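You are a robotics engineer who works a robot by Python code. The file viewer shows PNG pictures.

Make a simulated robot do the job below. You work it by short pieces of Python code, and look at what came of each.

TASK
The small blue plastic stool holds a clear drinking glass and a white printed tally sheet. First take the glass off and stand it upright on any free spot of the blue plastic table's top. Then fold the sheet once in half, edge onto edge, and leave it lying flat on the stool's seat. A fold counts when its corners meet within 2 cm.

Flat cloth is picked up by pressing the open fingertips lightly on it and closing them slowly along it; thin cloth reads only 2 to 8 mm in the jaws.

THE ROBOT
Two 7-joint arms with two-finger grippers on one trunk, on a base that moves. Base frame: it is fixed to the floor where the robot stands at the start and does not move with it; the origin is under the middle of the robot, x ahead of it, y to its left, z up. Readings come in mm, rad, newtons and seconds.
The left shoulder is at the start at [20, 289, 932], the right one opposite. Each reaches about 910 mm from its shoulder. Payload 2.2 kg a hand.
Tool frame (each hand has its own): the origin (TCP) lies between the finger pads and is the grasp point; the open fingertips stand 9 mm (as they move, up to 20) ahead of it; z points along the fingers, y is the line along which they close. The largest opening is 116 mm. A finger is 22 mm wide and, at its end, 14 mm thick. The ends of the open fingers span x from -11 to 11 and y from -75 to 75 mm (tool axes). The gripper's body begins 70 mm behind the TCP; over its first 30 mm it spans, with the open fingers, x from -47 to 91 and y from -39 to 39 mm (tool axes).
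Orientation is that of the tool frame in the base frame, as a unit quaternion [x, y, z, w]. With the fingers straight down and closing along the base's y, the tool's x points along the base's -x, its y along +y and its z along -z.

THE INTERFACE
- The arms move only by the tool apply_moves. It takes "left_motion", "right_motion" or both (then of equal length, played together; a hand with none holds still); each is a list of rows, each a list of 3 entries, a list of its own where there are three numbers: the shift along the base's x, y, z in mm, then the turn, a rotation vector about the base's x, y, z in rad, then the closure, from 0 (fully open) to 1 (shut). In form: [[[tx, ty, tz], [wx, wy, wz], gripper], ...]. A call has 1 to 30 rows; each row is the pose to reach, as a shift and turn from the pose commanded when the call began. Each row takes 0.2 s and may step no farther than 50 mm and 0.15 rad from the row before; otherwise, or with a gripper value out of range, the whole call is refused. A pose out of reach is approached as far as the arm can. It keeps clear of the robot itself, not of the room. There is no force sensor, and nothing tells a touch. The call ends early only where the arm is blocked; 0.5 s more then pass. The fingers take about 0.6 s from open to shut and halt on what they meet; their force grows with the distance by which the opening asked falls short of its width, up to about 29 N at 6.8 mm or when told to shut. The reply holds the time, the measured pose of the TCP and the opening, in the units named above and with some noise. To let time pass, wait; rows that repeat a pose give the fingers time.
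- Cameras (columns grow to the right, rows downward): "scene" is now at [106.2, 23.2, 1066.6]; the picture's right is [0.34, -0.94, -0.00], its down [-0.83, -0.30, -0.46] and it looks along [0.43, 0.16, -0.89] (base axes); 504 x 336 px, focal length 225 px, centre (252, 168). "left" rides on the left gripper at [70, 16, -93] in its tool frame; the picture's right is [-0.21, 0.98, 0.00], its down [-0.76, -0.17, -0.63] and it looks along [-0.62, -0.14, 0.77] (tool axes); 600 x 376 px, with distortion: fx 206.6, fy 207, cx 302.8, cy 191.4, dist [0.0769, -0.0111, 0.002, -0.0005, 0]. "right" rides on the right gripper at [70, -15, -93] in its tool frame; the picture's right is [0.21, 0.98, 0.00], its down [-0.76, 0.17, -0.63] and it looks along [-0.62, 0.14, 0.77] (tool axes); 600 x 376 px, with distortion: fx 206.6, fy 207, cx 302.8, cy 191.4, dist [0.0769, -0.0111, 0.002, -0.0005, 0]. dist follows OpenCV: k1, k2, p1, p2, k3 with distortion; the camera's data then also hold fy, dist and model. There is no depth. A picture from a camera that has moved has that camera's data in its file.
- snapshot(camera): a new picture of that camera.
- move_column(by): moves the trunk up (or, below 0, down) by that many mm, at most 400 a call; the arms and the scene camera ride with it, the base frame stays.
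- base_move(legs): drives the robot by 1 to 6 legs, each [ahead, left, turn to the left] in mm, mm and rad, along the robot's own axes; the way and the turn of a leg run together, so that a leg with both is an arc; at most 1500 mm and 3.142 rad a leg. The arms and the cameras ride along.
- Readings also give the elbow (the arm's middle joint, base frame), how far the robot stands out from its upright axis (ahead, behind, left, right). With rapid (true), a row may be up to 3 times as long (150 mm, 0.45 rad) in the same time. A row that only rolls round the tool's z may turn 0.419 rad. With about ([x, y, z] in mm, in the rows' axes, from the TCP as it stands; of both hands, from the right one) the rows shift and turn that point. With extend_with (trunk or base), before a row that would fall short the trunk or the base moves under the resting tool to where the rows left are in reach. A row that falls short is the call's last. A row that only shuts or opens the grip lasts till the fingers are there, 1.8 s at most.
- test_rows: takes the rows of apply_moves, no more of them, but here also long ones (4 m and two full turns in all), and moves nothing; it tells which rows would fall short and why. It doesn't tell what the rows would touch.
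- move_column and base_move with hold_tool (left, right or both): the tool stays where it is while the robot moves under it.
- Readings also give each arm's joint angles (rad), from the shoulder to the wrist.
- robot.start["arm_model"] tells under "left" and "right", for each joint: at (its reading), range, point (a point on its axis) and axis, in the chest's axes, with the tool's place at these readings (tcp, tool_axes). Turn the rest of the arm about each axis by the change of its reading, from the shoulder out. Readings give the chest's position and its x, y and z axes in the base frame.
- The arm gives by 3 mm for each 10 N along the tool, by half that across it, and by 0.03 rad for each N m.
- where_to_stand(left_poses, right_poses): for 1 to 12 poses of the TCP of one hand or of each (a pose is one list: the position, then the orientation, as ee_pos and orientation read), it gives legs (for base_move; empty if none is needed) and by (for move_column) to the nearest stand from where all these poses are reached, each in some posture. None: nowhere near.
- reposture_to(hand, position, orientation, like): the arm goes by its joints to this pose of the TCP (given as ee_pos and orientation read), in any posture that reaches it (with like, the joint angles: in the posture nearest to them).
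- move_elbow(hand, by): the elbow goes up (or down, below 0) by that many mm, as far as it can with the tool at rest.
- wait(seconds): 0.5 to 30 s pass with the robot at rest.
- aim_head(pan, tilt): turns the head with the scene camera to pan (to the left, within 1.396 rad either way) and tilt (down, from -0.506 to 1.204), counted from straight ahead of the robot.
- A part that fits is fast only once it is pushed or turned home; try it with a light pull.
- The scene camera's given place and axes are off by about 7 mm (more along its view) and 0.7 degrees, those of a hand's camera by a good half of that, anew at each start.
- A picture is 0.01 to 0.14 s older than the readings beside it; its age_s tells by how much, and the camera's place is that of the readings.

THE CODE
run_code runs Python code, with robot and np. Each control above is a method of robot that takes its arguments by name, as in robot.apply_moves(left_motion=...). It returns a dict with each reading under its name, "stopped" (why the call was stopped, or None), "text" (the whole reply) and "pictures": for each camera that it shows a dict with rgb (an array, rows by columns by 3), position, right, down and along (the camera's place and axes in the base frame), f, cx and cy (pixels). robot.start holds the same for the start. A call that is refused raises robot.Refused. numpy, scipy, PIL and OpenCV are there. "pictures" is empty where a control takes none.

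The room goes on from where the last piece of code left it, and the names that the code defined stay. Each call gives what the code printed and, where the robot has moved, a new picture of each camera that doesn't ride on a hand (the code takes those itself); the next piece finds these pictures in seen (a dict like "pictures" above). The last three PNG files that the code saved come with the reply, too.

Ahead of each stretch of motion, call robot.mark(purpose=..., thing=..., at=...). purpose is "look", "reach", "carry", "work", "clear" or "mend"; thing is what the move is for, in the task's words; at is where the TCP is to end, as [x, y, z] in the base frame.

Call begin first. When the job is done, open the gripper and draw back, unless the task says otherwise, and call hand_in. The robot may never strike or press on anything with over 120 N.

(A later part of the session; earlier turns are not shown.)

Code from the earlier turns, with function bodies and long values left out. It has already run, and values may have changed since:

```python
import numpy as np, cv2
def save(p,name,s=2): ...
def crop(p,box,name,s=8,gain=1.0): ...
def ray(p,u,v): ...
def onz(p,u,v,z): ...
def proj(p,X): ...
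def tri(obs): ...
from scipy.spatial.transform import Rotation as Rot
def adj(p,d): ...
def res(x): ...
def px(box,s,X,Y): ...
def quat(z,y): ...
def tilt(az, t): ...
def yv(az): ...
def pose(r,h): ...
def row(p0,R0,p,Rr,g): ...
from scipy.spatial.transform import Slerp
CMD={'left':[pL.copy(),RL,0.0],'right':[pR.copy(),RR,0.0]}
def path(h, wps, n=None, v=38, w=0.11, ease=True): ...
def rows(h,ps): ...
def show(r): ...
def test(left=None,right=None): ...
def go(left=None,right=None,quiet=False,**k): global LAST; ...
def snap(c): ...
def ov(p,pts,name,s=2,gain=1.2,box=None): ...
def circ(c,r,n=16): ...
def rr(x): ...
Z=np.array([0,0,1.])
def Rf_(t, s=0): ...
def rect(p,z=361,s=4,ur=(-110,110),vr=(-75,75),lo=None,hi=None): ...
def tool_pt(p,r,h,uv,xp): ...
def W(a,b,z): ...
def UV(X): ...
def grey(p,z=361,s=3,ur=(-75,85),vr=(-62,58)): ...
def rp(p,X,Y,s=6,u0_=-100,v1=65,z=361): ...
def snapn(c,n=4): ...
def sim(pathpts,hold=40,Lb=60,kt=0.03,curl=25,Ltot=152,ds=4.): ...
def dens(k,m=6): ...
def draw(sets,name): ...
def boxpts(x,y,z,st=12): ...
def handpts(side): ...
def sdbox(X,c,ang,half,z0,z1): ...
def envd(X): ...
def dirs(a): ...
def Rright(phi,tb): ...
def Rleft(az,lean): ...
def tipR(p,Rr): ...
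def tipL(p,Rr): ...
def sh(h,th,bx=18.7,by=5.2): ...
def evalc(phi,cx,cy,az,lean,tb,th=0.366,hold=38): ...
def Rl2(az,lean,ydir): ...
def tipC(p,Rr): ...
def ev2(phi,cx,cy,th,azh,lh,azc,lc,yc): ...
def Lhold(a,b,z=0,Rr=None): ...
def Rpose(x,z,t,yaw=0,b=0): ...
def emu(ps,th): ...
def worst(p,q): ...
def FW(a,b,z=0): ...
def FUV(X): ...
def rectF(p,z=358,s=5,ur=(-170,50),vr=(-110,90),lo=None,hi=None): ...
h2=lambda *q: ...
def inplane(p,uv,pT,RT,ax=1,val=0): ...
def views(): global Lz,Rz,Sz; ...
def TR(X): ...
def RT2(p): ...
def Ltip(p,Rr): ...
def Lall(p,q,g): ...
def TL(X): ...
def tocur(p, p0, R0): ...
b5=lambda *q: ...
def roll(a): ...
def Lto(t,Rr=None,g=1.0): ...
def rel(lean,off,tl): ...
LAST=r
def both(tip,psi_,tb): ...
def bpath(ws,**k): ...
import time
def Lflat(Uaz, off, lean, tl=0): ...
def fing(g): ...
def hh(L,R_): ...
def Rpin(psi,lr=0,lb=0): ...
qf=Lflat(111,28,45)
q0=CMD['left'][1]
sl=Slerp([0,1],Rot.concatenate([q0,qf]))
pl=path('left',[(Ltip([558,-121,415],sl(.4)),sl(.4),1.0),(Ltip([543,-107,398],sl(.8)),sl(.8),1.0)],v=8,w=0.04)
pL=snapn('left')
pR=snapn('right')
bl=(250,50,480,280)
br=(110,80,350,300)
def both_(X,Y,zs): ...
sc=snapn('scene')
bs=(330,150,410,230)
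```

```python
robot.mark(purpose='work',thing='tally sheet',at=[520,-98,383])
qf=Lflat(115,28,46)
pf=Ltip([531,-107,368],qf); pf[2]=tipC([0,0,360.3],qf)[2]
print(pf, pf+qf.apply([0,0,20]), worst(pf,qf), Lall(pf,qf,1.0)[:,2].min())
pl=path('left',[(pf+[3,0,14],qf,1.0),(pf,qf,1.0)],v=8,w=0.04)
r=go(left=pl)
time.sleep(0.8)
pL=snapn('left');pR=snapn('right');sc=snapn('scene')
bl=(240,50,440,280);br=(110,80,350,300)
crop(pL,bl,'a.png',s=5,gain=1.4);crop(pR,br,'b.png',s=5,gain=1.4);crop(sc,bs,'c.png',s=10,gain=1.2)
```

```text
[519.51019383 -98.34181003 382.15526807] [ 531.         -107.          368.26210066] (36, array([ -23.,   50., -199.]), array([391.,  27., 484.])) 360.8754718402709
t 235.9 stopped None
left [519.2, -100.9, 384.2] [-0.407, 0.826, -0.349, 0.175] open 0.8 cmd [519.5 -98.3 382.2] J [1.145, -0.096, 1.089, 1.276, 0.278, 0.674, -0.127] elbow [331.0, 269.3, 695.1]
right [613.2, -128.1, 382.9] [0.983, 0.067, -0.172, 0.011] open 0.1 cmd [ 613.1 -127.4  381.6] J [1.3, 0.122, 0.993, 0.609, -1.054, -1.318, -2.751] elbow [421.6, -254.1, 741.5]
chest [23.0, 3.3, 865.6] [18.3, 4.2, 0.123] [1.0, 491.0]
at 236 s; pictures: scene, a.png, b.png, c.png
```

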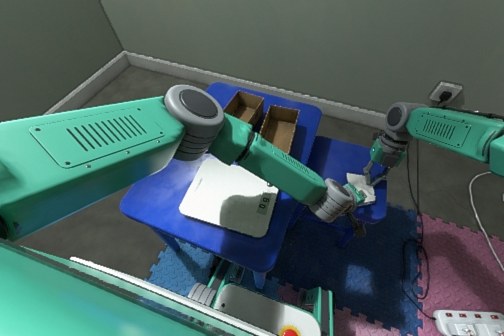

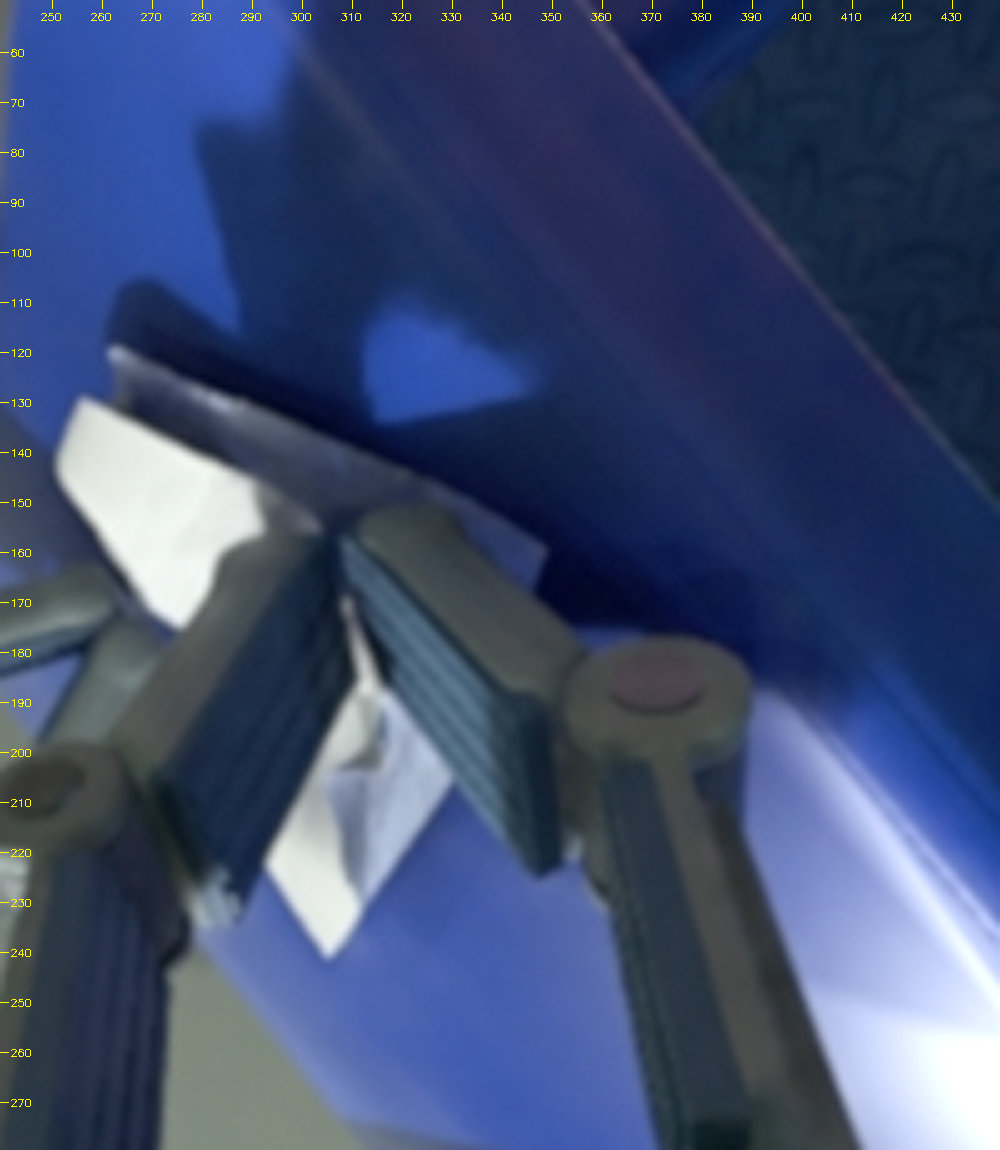

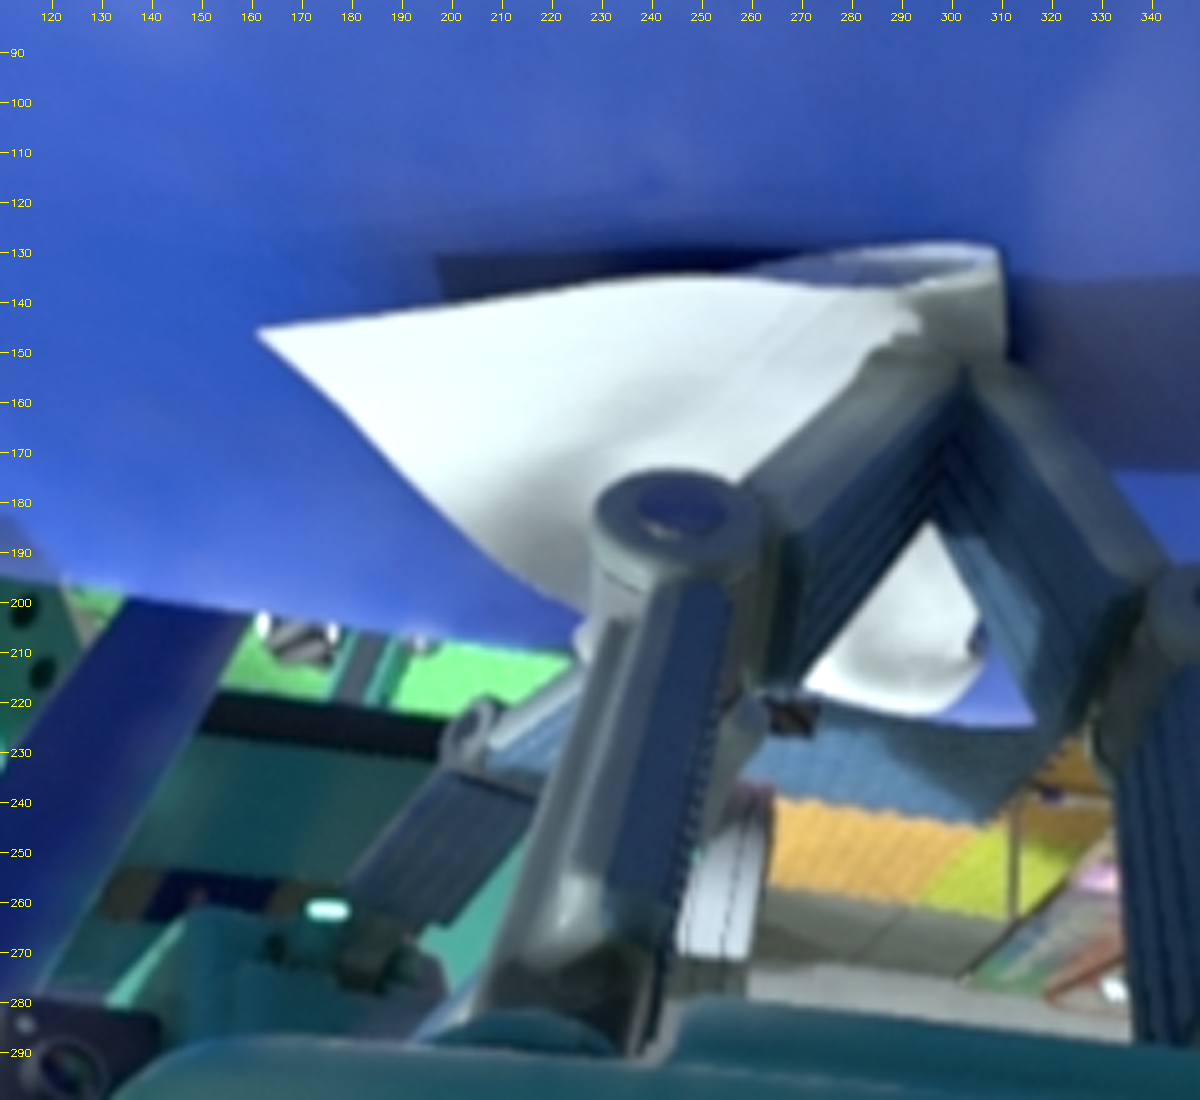

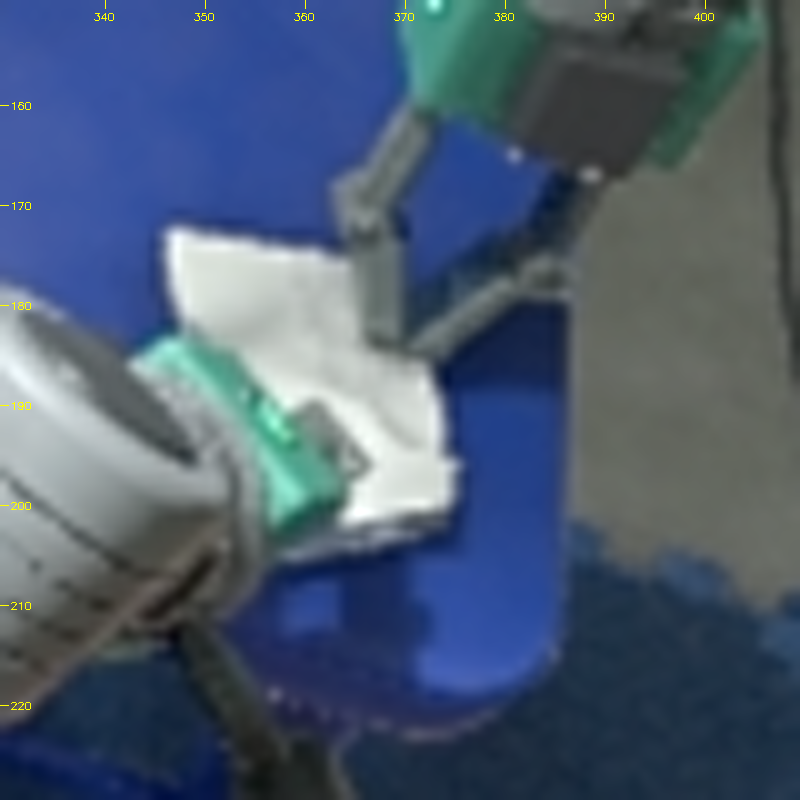

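```python
print('flapR',tri([(pR,*px(br,5,255,333)),(pL,*px(bl,5,328,960))]))
both_(548,549,(360,362,365,370))
both_(113,347,(360,365,370))
both_(82,398,(365,370,375,380))
both_(57,460,(365,370,375,380))
print('foldL',tri([(sc,*px(bs,10,445,528)),(pL,*px(bl,5,113,347))]))
print('pleat',tri([(sc,*px(bs,10,457,503)),(pL,*px(bl,5,82,398))]))
print('ridge',tri([(sc,*px(bs,10,460,460)),(pL,*px(bl,5,57,460))]))
print([onz(sc,*px(bs,10,X,Y),365).round() for X,Y in[(425,365),(442,410),(445,450),(385,425)]])
print('FL head',[onz(sc,*px(bs,10,275,562),z).round() for z in(360,365)])
print(LAST['left_ee_pos'],CMD['left'][1].apply([7,0,0]))
```

```text
flapR (array([602.2, -51. , 374.5]), [1.7, 1.7])
(548, 549) [([502.0, -98.0, 360.0], [652.0, 672.0]), ([500.0, -98.0, 362.0], [651.0, 686.0]), ([496.0, -99.0, 365.0], [648.0, 706.0]), ([490.0, -99.0, 370.0], [643.0, 739.0])]
(113, 347) [([556.0, -157.0, 360.0], [1019.0, 622.0]), ([547.0, -154.0, 365.0], [983.0, 664.0]), ([538.0, -151.0, 370.0], [949.0, 705.0])]
(82, 398) [([565.0, -155.0, 365.0], [1027.0, 624.0]), ([554.0, -152.0, 370.0], [986.0, 671.0]), ([544.0, -149.0, 375.0], [948.0, 716.0]), ([534.0, -146.0, 380.0], [911.0, 759.0])]
(57, 460) [([588.0, -154.0, 365.0], [1083.0, 558.0]), ([576.0, -151.0, 370.0], [1032.0, 617.0]), ([564.0, -148.0, 375.0], [985.0, 672.0]), ([552.0, -145.0, 380.0], [941.0, 724.0])]
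foldL (array([ 545.8, -155.1,  365.6]), [1.7, 1.7])
pleat (array([ 552.1, -153.8,  371.3]), [2.7, 2.7])
ridge (array([ 564.3, -150.9,  375.1]), [2.5, 2.5])
[array([ 600., -140.,  365.]), array([ 586., -148.,  365.]), array([ 573., -152.,  365.]), array([ 573., -134.,  365.])]
FL head [array([ 514., -115.,  360.]), array([ 511., -114.,  365.])]
[519.2, -100.9, 384.2] [-4.21270516e+00 -5.59044857e+00 -3.88578059e-16]
at 236 s; pictures: none, as the robot has not moved
```

```python
O=np.array([633,-124,0.]); U,V=dirs(116)
def SP(a,b,z): return O+a*U+b*V+Z*z
def SUV(X): X=np.asarray(X,float)-O; return np.array([X@U,X@V,X[2]]).round(1)
g44=(114.4-44)/116
for b in(13,35,50,57):
    for lr in(0,8):
        q=Rpin(116,lr,0); p=tipC(SP(34,b,359),q)
        print('open',b,lr,p.round(),hh(CMD['left'],(p,q,g44)),test(right=[(p+[0,0,20],q,g44),(p,q,g44)])[:100])
for b in(57,76,92):
    for lb in(10,20,30):
        q=Rpin(116,0,lb); p=tipC(SP(8,b,359),q)
        print('shut',b,lb,p.round(),hh(CMD['left'],(p,q,1.0)),test(right=[(p+[0,0,20],q,1),(p,q,1)])[:100])
print([SUV(X) for X in([501,-98,361],[546,-155,365],[552,-154,371],[564,-151,375],[573,-152,365],[586,-148,365],[600,-140,365],[602,-51,374],[530.7,-109.5,368])])
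```

```text
open 13 0 [606. -99. 380.] (np.float64(34.6), array([-14., -40., -29.]), array([-33., -39., -70.])) every row is in reach
open 13 8 [ 600. -102.  381.] (np.float64(37.8), array([-11., -13.,  20.]), array([-11., -24.,  10.])) every row is in reach
open 35 0 [ 587. -109.  380.] (np.float64(17.1), array([-14., -40., -43.]), array([-33., -39., -70.])) every row is in reach
open 35 8 [ 580. -112.  381.] (np.float64(16.3), array([-11., -13.,  20.]), array([-11., -24.,  10.])) every row is in reach
open 50 0 [ 573. -115.  380.] (np.float64(7.4), array([-14., -40., -15.]), array([-14., -27., -42.])) every row is in reach
open 50 8 [ 566. -119.  381.] (np.float64(3.0), array([-11., -13.,  20.]), array([-11., -26.,   5.])) every row is in reach
open 57 0 [ 567. -118.  380.] (np.float64(3.5), array([-11., -10.,  20.]), array([-11., -26.,   5.])) every row is in reach
open 57 8 [ 560. -122.  381.] (np.float64(1.0), array([-5., -6., 20.]), array([-11., -24.,  10.])) every row is in reach
shut 57 10 [ 577. -138.  380.] (np.float64(17.5), array([  0., -40., -15.]), array([-14., -40., -29.])) every row is in reach
shut 57 20 [ 576. -138.  381.] (np.float64(21.3), array([  0., -40., -15.]), array([-14., -40., -29.])) every row is in reach
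shut 57 30 [ 578. -141.  381.] (np.float64(26.1), array([  0., -40., -15.]), array([-14., -40., -15.])) right hand would fall short: row 2 (row 2: joint 7 at its end (1 is at the shoulder); short by 16.0 
shut 76 10 [ 559. -147.  380.] (np.float64(9.4), array([ 14., -40., -15.]), array([-14., -40., -29.])) every row is in reach
shut 76 20 [ 559. -146.  381.] (np.float64(12.5), array([ 14., -40., -15.]), array([-14., -40., -29.])) every row is in reach
shut 76 30 [ 561. -150.  381.] (np.float64(18.1), array([ 14., -40., -15.]), array([-14., -40., -15.])) right hand would fall short: row 2 (row 2: joint 7 at its end (1 is at the shoulder); short by 14.0 
shut 92 10 [ 545. -154.  380.] (np.float64(8.4), array([ 14., -40., -15.]), array([ -0., -40., -29.])) every row is in reach
shut 92 20 [ 545. -153.  381.] (np.float64(11.8), array([ 14., -40., -15.]), array([  0., -40., -29.])) every row is in reach
shut 92 30 [ 547. -157.  381.] (np.float64(17.6), array([ 14., -40., -15.]), array([  0., -40., -15.])) every row is in reach
[array([ 81.2, 107.2, 361. ]), array([ 10.3,  91.8, 365. ]), array([  8.5,  86. , 371. ]), array([  6. ,  73.9, 375. ]), array([  1.1,  66.2, 365. ]), array([ -1. ,  52.8, 365. ]), array([1.00e-01, 3.67e+01, 3.65e+02]), array([ 79.2,  -4.1, 374. ]), array([ 57.9,  85.6, 368. ])]
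at 236 s; pictures: scene
```

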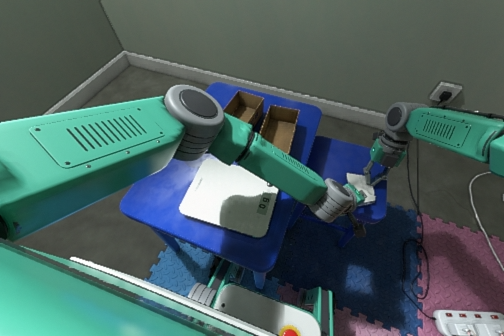

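```python
robot.mark(purpose='work',thing='tally sheet',at=[606,-99,380])
p0,q0,_=CMD['right']; qv=Rpin(116,0,0); p1=tipC(SP(34,14,359),qv)
pr=path('right',[(p0+[0,0,14],q0,1.0),(p1+[0,0,34],qv,g44)],v=12,w=0.07)
print([hh(CMD['left'],b)[0] for b in pr])
r=go(right=pr)
time.sleep(0.8)
pL=snapn('left');pR=snapn('right');sc=snapn('scene')
bl=(220,50,420,280);br=(170,60,430,260)
crop(pL,bl,'a.png',s=5,gain=1.4);crop(pR,br,'b.png',s=4,gain=1.2);crop(sc,bs,'c.png',s=10,gain=1.1)
```

```text
[np.float64(51.6), np.float64(51.3), np.float64(51.1), np.float64(50.1), np.float64(49.0), np.float64(47.9), np.float64(47.1), np.float64(45.8), np.float64(44.7), np.float64(43.8), np.float64(43.3)]
t 238.8 stopped None
left [518.8, -100.3, 383.9] [-0.41, 0.825, -0.347, 0.174] open 0.8 cmd [519.5 -98.3 382.2] J [1.148, -0.096, 1.091, 1.283, 0.286, 0.682, -0.126] elbow [330.1, 271.3, 694.5]
right [605.0, -99.2, 414.4] [0.976, 0.219, 0.0, 0.0] open 44.0 cmd [605.5 -99.6 413.7] J [1.511, 0.295, 0.922, 1.248, -1.4, -0.922, -2.543] elbow [438.3, -319.0, 815.6]
chest [22.9, 3.0, 863.3] [18.3, 4.2, 0.123] [1.0, 491.0]
at 240 s; pictures: scene, a.png, b.png, c.png
```

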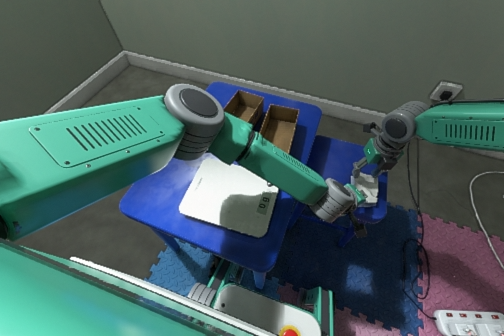

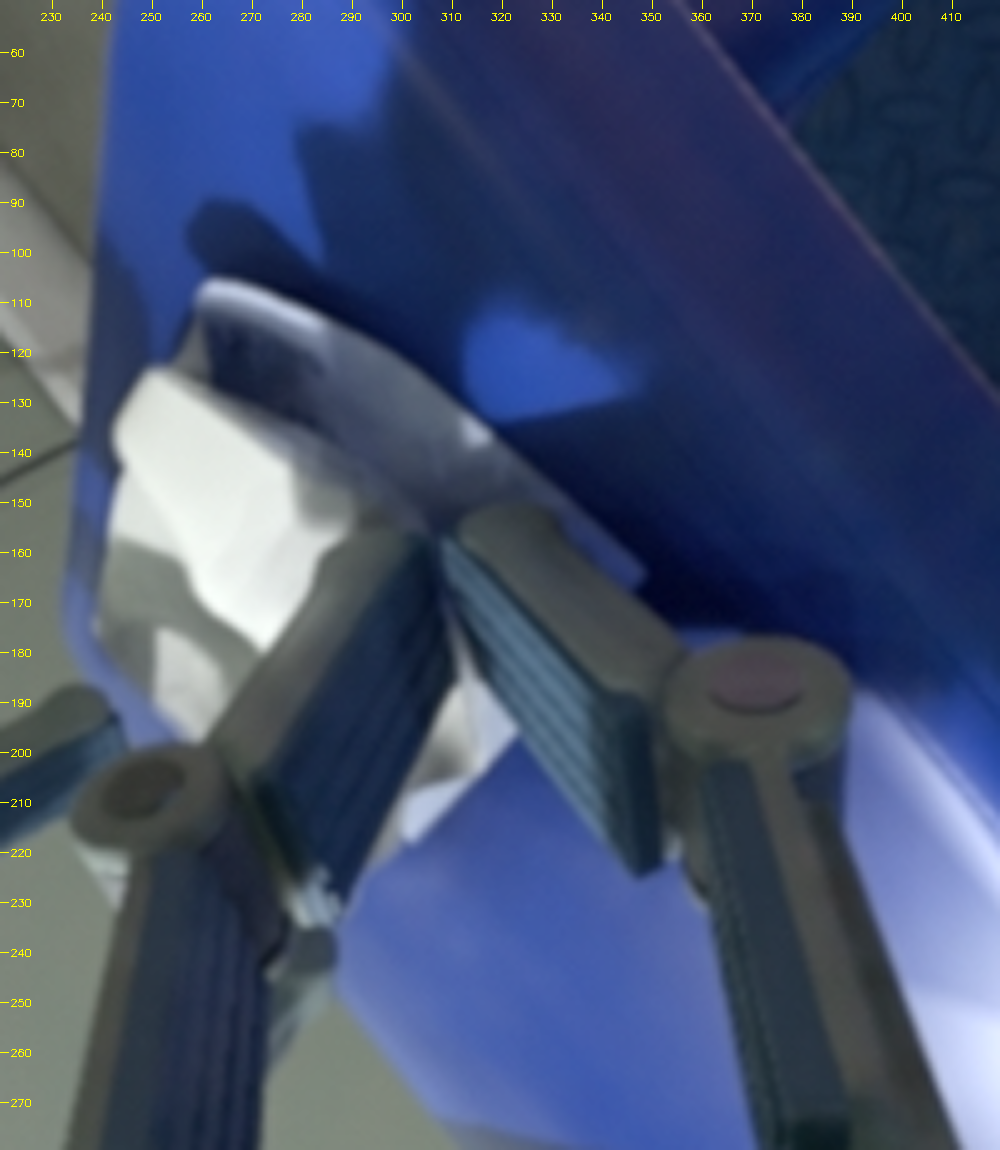

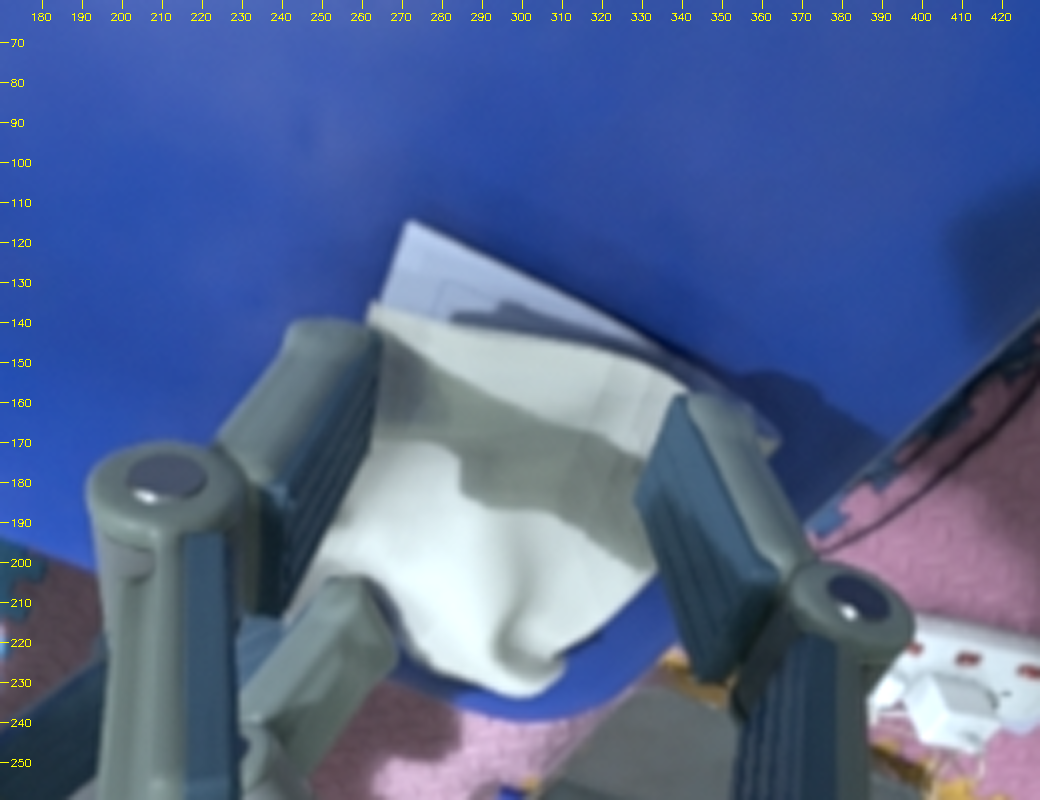

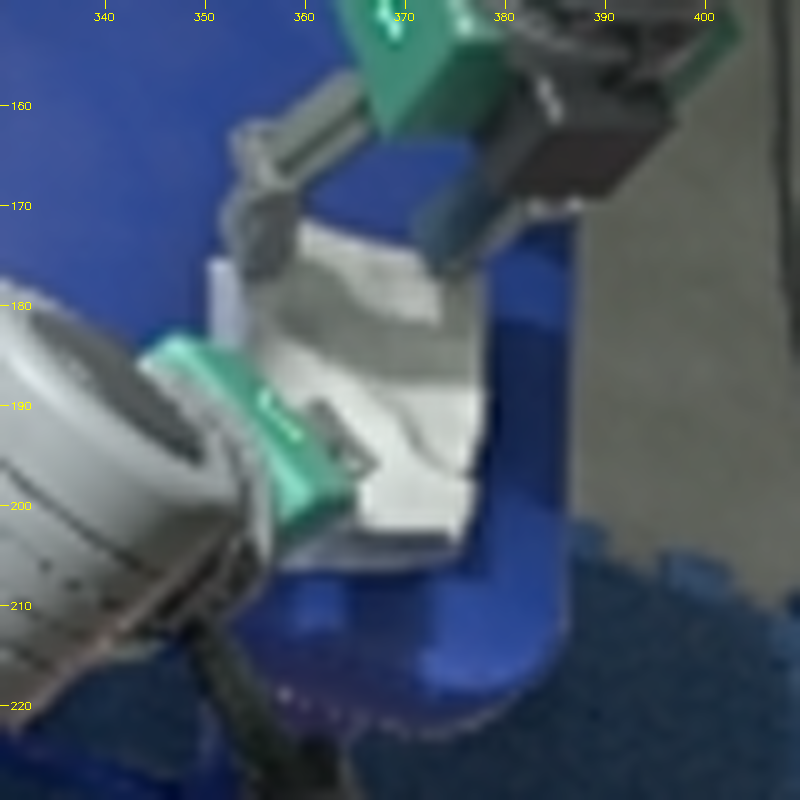

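```python
print('FR',tri([(pR,*px(br,4,411,221)),(pL,*px(bl,5,410,843))]))
print('foldR',tri([(pR,*px(br,4,782,445)),(pL,*px(bl,5,95,625))]))
for z in(365,370,380,390): 
    X=onz(pR,*px(br,4,372,302),z); print('flapR',X.round(),((proj(pL,X)-bl[:2]+.5)*5).round(),((proj(sc,X)-bs[:2]+.5)*10).round(), 'foldR',onz(pR,*px(br,4,782,445),z).round())
print('foldL',tri([(sc,*px(bs,10,455,558)),(pL,*px(bl,5,200,285))]))
print('pleat',tri([(sc,*px(bs,10,465,535)),(pL,*px(bl,5,148,368))]))
print('FL',[onz(pL,*px(bl,5,647,575),z).round() for z in(361,364)])
print([onz(sc,*px(bs,10,X,Y),370).round() for X,Y in[(487,270),(487,400),(478,450),(477,490),(465,540)]])
print([onz(pR,*px(br,4,X,Y),370).round() for X,Y in[(660,575),(600,628),(560,655),(540,695)]])
```

```text
FR (array([607.8, -69.6, 361.5]), [1.0, 1.0])
foldR (array([ 623.4, -141.9,  382.3]), [1.0, 1.0])
flapR [593. -73. 365.] [417. 832.] [208. 295.] foldR [ 618. -155.  365.]
flapR [595. -72. 370.] [395. 852.] [214. 281.] foldR [ 620. -152.  370.]
flapR [600. -71. 380.] [351. 892.] [225. 252.] foldR [ 623. -145.  380.]
flapR [605. -70. 390.] [307. 932.] [237. 223.] foldR [ 626. -138.  390.]
foldL (array([ 534. , -158.4,  368.5]), [1.5, 1.5])
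pleat (array([ 534.7, -154.1,  381.1]), [2.9, 2.9])
FL [array([504., -96., 361.]), array([501., -97., 364.])]
[array([ 639., -149.,  370.]), array([ 591., -158.,  370.]), array([ 572., -159.,  370.]), array([ 558., -161.,  370.]), array([ 540., -161.,  370.])]
[array([ 579., -157.,  370.]), array([ 558., -158.,  370.]), array([ 545., -156.,  370.]), array([ 530., -161.,  370.])]
at 240 s; pictures: none, as the robot has not moved
```

```python
O=np.array([626,-146,0.]); U,V=dirs(104)
qv=Rpin(104,0,0); p1=tipC(SP(35,13,358.3),qv)
robot.mark(purpose='work',thing='tally sheet',at=p1.round().tolist())
pr=path('right',[(p1+[0,0,30],qv,g44),(p1+[0,0,8],qv,g44),(p1,qv,g44)],v=9,w=0.07)
print([hh(CMD['left'],b)[0] for b in pr])
r=go(right=pr)
time.sleep(0.5)
pL=snapn('left');pR=snapn('right');sc=snapn('scene')
bl=(220,50,420,280);br=(170,60,430,260)
crop(pL,bl,'a.png',s=5,gain=1.4);crop(pR,br,'b.png',s=4,gain=1.2);crop(sc,bs,'c.png',s=10,gain=1.1)
```

```text
[np.float64(42.9), np.float64(42.4), np.float64(42.2), np.float64(43.3), np.float64(43.6), np.float64(43.9), np.float64(40.9), np.float64(37.1), np.float64(35.4)]
t 242.4 stopped None
left [519.1, -100.4, 384.3] [-0.409, 0.825, -0.348, 0.174] open 0.8 cmd [519.5 -98.3 382.2] J [1.148, -0.096, 1.091, 1.279, 0.286, 0.681, -0.126] elbow [330.1, 271.3, 694.5]
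right [604.7, -114.3, 381.5] [0.993, 0.12, -0.001, 0.0] open 44.4 cmd [ 604.9 -115.2  379. ] J [1.463, 0.286, 0.878, 1.189, -1.379, -0.864, -2.384] elbow [436.5, -315.9, 796.1]
chest [22.4, 3.1, 863.4] [18.3, 4.2, 0.123] [1.0, 491.0]
at 244 s; pictures: scene, a.png, b.png, c.png
```

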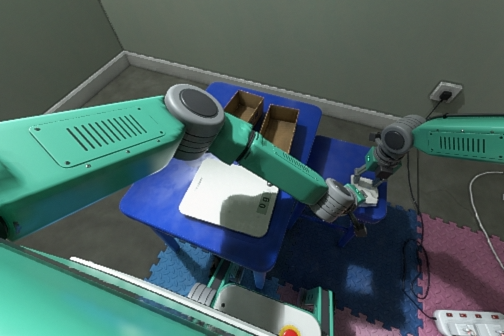

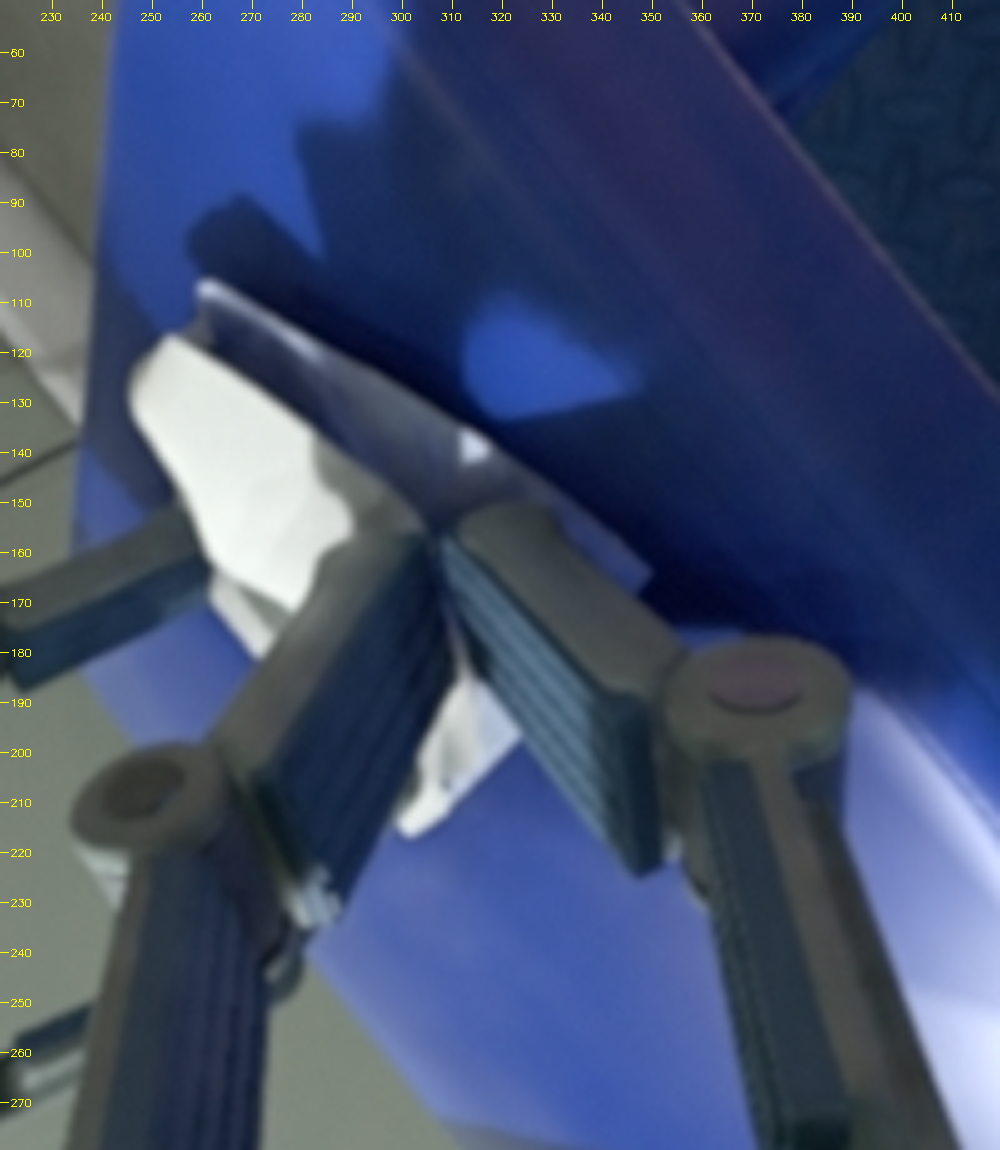

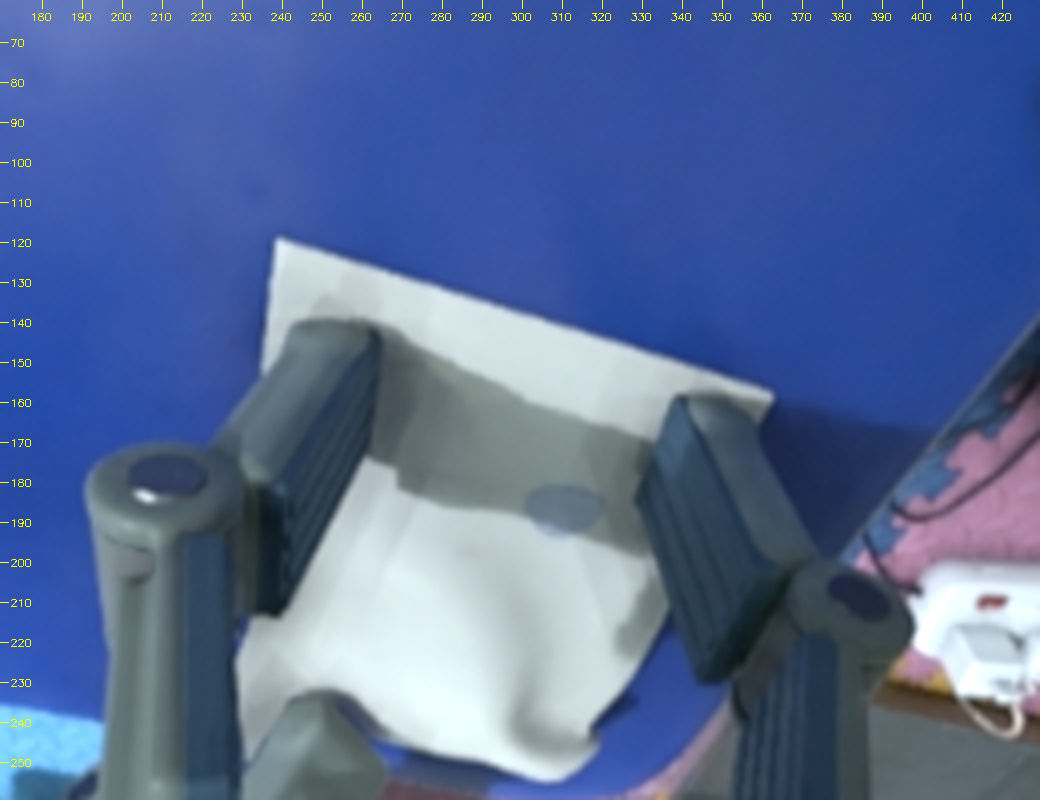

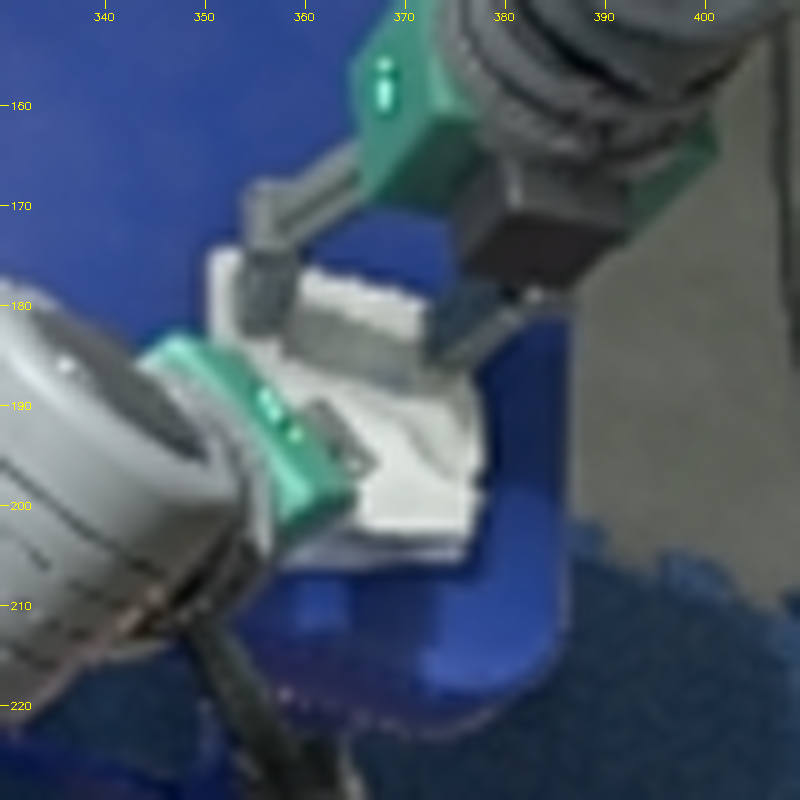

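```python
print([SUV(onz(pR,*px(br,4,X,Y),z)) for X,Y,z in[(277,238,361),(773,397,361),(665,615,362),(630,680,365),(595,725,366),(598,745,372),(555,782,374)]])
p2=tipC(SP(35,35,358.3),qv)
robot.mark(purpose='work',thing='tally sheet',at=p2.round().tolist())
pr=path('right',[(p1+[0,0,15]+3*V,qv,g44),(p2+[0,0,15]-3*V,qv,g44),(p2,qv,g44)],v=9,w=0.07)
print([hh(CMD['left'],b)[0] for b in pr])
r=go(right=pr)
time.sleep(0.5)
pL=snapn('left');pR=snapn('right');sc=snapn('scene')
bl=(220,50,420,280);br=(170,40,430,260)
crop(pL,bl,'a.png',s=5,gain=1.4);crop(pR,br,'b.png',s=4,gain=1.2);crop(sc,bs,'c.png',s=10,gain=1.1)
```

```text
[array([ 75.5,  -7.3, 361. ]), array([ -0. ,   1.5, 361. ]), array([  1.9,  49.9, 362. ]), array([  4.4,  66.1, 365. ]), array([  8. ,  80.1, 366. ]), array([  8.1,  78.6, 372. ]), array([ 14.4,  89.9, 374. ])]
[np.float64(38.1), np.float64(42.1), np.float64(38.0), np.float64(27.5), np.float64(23.5), np.float64(22.0), np.float64(19.2)]
t 245.5 stopped None
left [518.9, -100.1, 384.4] [-0.41, 0.825, -0.347, 0.174] open 0.8 cmd [519.5 -98.3 382.2] J [1.129, -0.091, 1.112, 1.274, 0.281, 0.681, -0.152] elbow [327.9, 271.8, 690.1]
right [583.9, -120.5, 381.4] [0.993, 0.121, 0.001, 0.001] open 44.4 cmd [ 583.6 -120.5  379. ] J [1.478, 0.321, 0.862, 1.292, -1.445, -0.838, -2.3] elbow [433.9, -327.3, 803.2]
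chest [23.9, 2.1, 866.3] [18.4, 4.2, 0.123] [1.0, 491.0]
at 247 s; pictures: scene, a.png, b.png, c.png
```

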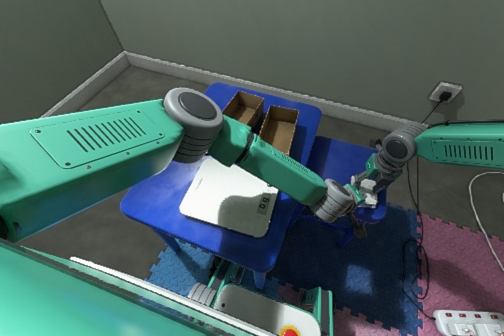

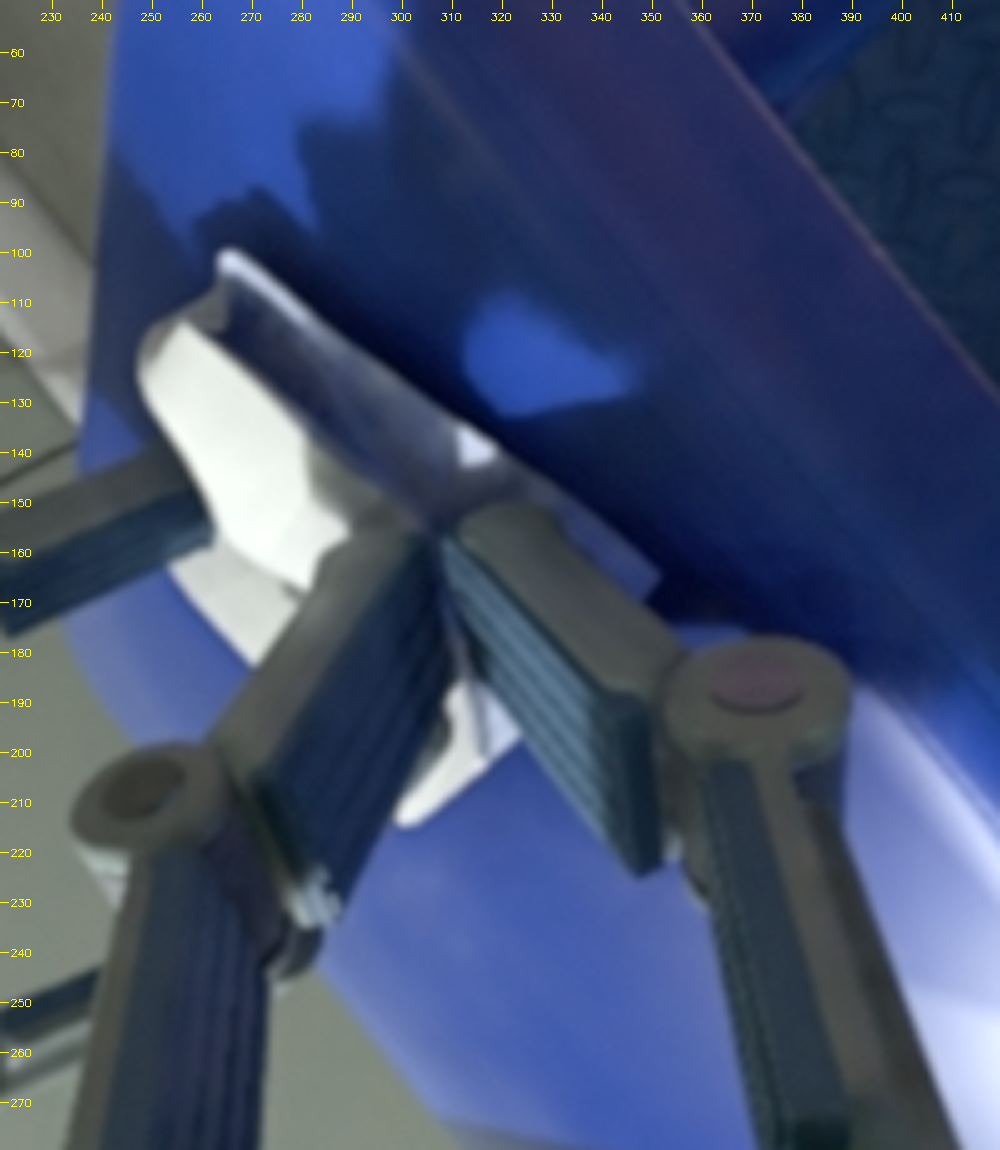

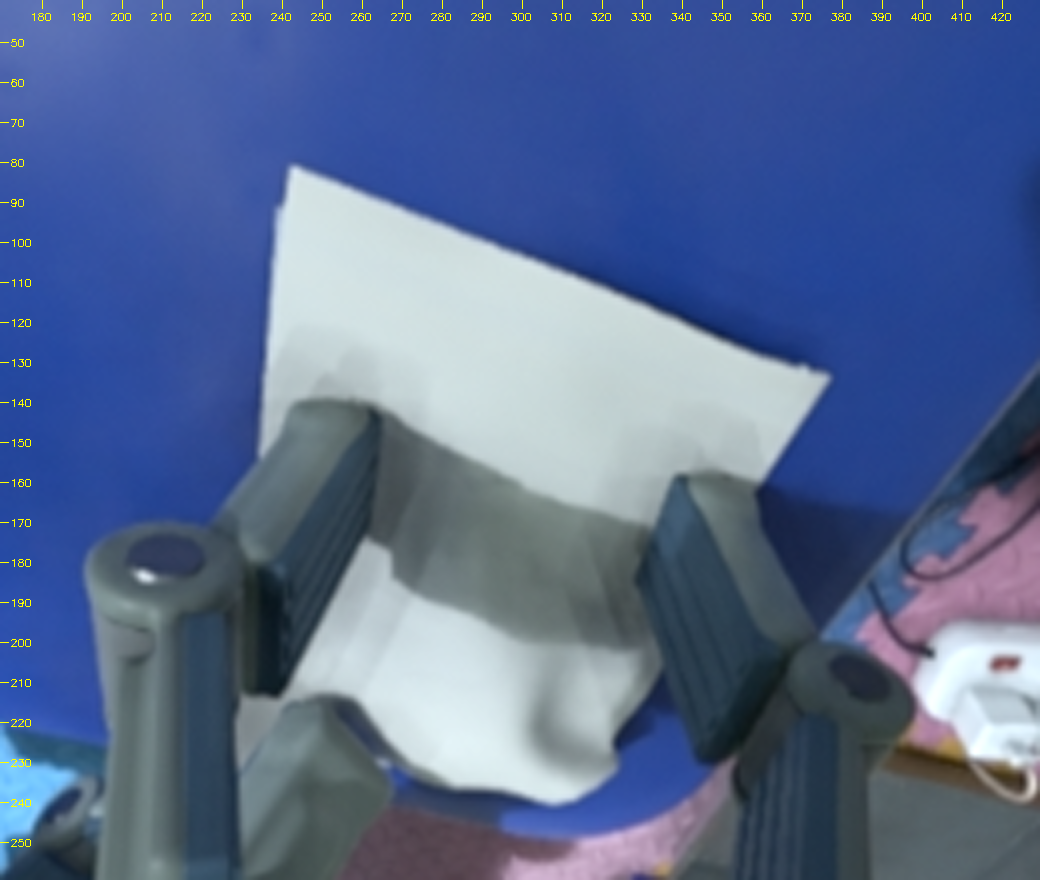

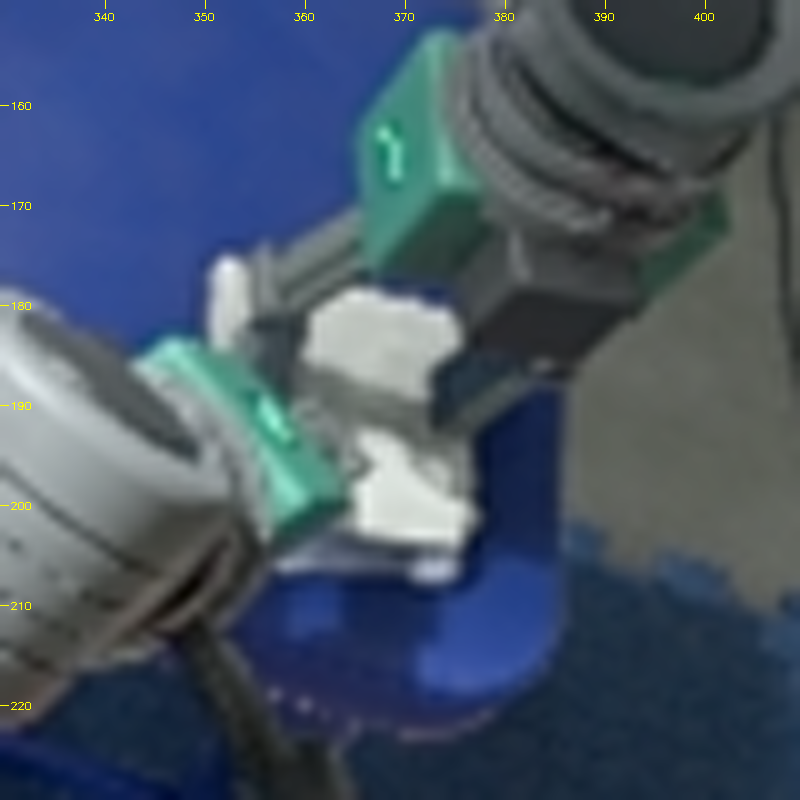

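```python
print([SUV(onz(pR,*px(br,4,X,Y),z)) for X,Y,z in[(291,165,361),(832,378,361),(663,665,362),(615,745,365),(618,770,372),(555,805,374)]])
print([SUV(onz(pL,*px(bl,5,X,Y),z)) for X,Y,z in[(230,250,364),(183,322,373),(140,370,378),(660,578,362)]])
q3=Rpin(104,0,17); p3=tipC(SP(8,60,358.3),q3)
robot.mark(purpose='work',thing='tally sheet',at=p3.round().tolist())
pr=path('right',[(p2+[0,0,16],qv,g44),(p3+[0,0,24]-5*V,q3,1.0),(p3+[0,0,14],q3,1.0),(p3,q3,1.0)],v=9,w=0.07)
print([hh(CMD['left'],b)[0] for b in pr],test(right=pr))
r=go(right=pr)
time.sleep(0.5)
pL=snapn('left');pR=snapn('right');sc=snapn('scene')
bl=(220,50,420,280);br=(130,20,400,260)
crop(pL,bl,'a.png',s=5,gain=1.4);crop(pR,br,'b.png',s=4,gain=1.2);crop(sc,bs,'c.png',s=10,gain=1.1)
```

```text
[array([ 72.6,  -6.1, 361. ]), array([ -3.9,   5. , 361. ]), array([  2.6,  63.1, 362. ]), array([  6.4,  83.2, 365. ]), array([  6.7,  82.3, 372. ]), array([ 16.6,  92.6, 374. ])]
[array([ 11.3,  94.7, 364. ]), array([ 13.6,  89.4, 373. ]), array([ 11.7,  81.3, 378. ]), array([ 79.2, 108.3, 362. ])]
[np.float64(21.2), np.float64(22.2), np.float64(22.3), np.float64(20.3), np.float64(15.8), np.float64(16.9), np.float64(20.9), np.float64(21.6), np.float64(17.6), np.float64(18.1), np.float64(20.9), np.float64(21.0)] every row is in reach
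t 249.4 stopped None
left [518.6, -100.1, 384.2] [-0.41, 0.825, -0.347, 0.174] open 0.8 cmd [519.5 -98.3 382.2] J [1.127, -0.089, 1.112, 1.274, 0.279, 0.681, -0.15] elbow [327.9, 271.8, 690.1]
right [565.0, -150.4, 382.5] [0.982, 0.119, -0.019, -0.149] open 0.1 cmd [ 565.6 -151.6  380.3] J [1.396, 0.567, 1.002, 1.379, -1.274, -0.712, -2.621] elbow [409.0, -412.0, 785.7]
chest [23.4, 2.7, 866.1] [18.3, 4.2, 0.123] [1.0, 491.0]
at 251 s; pictures: scene, a.png, b.png, c.png
```

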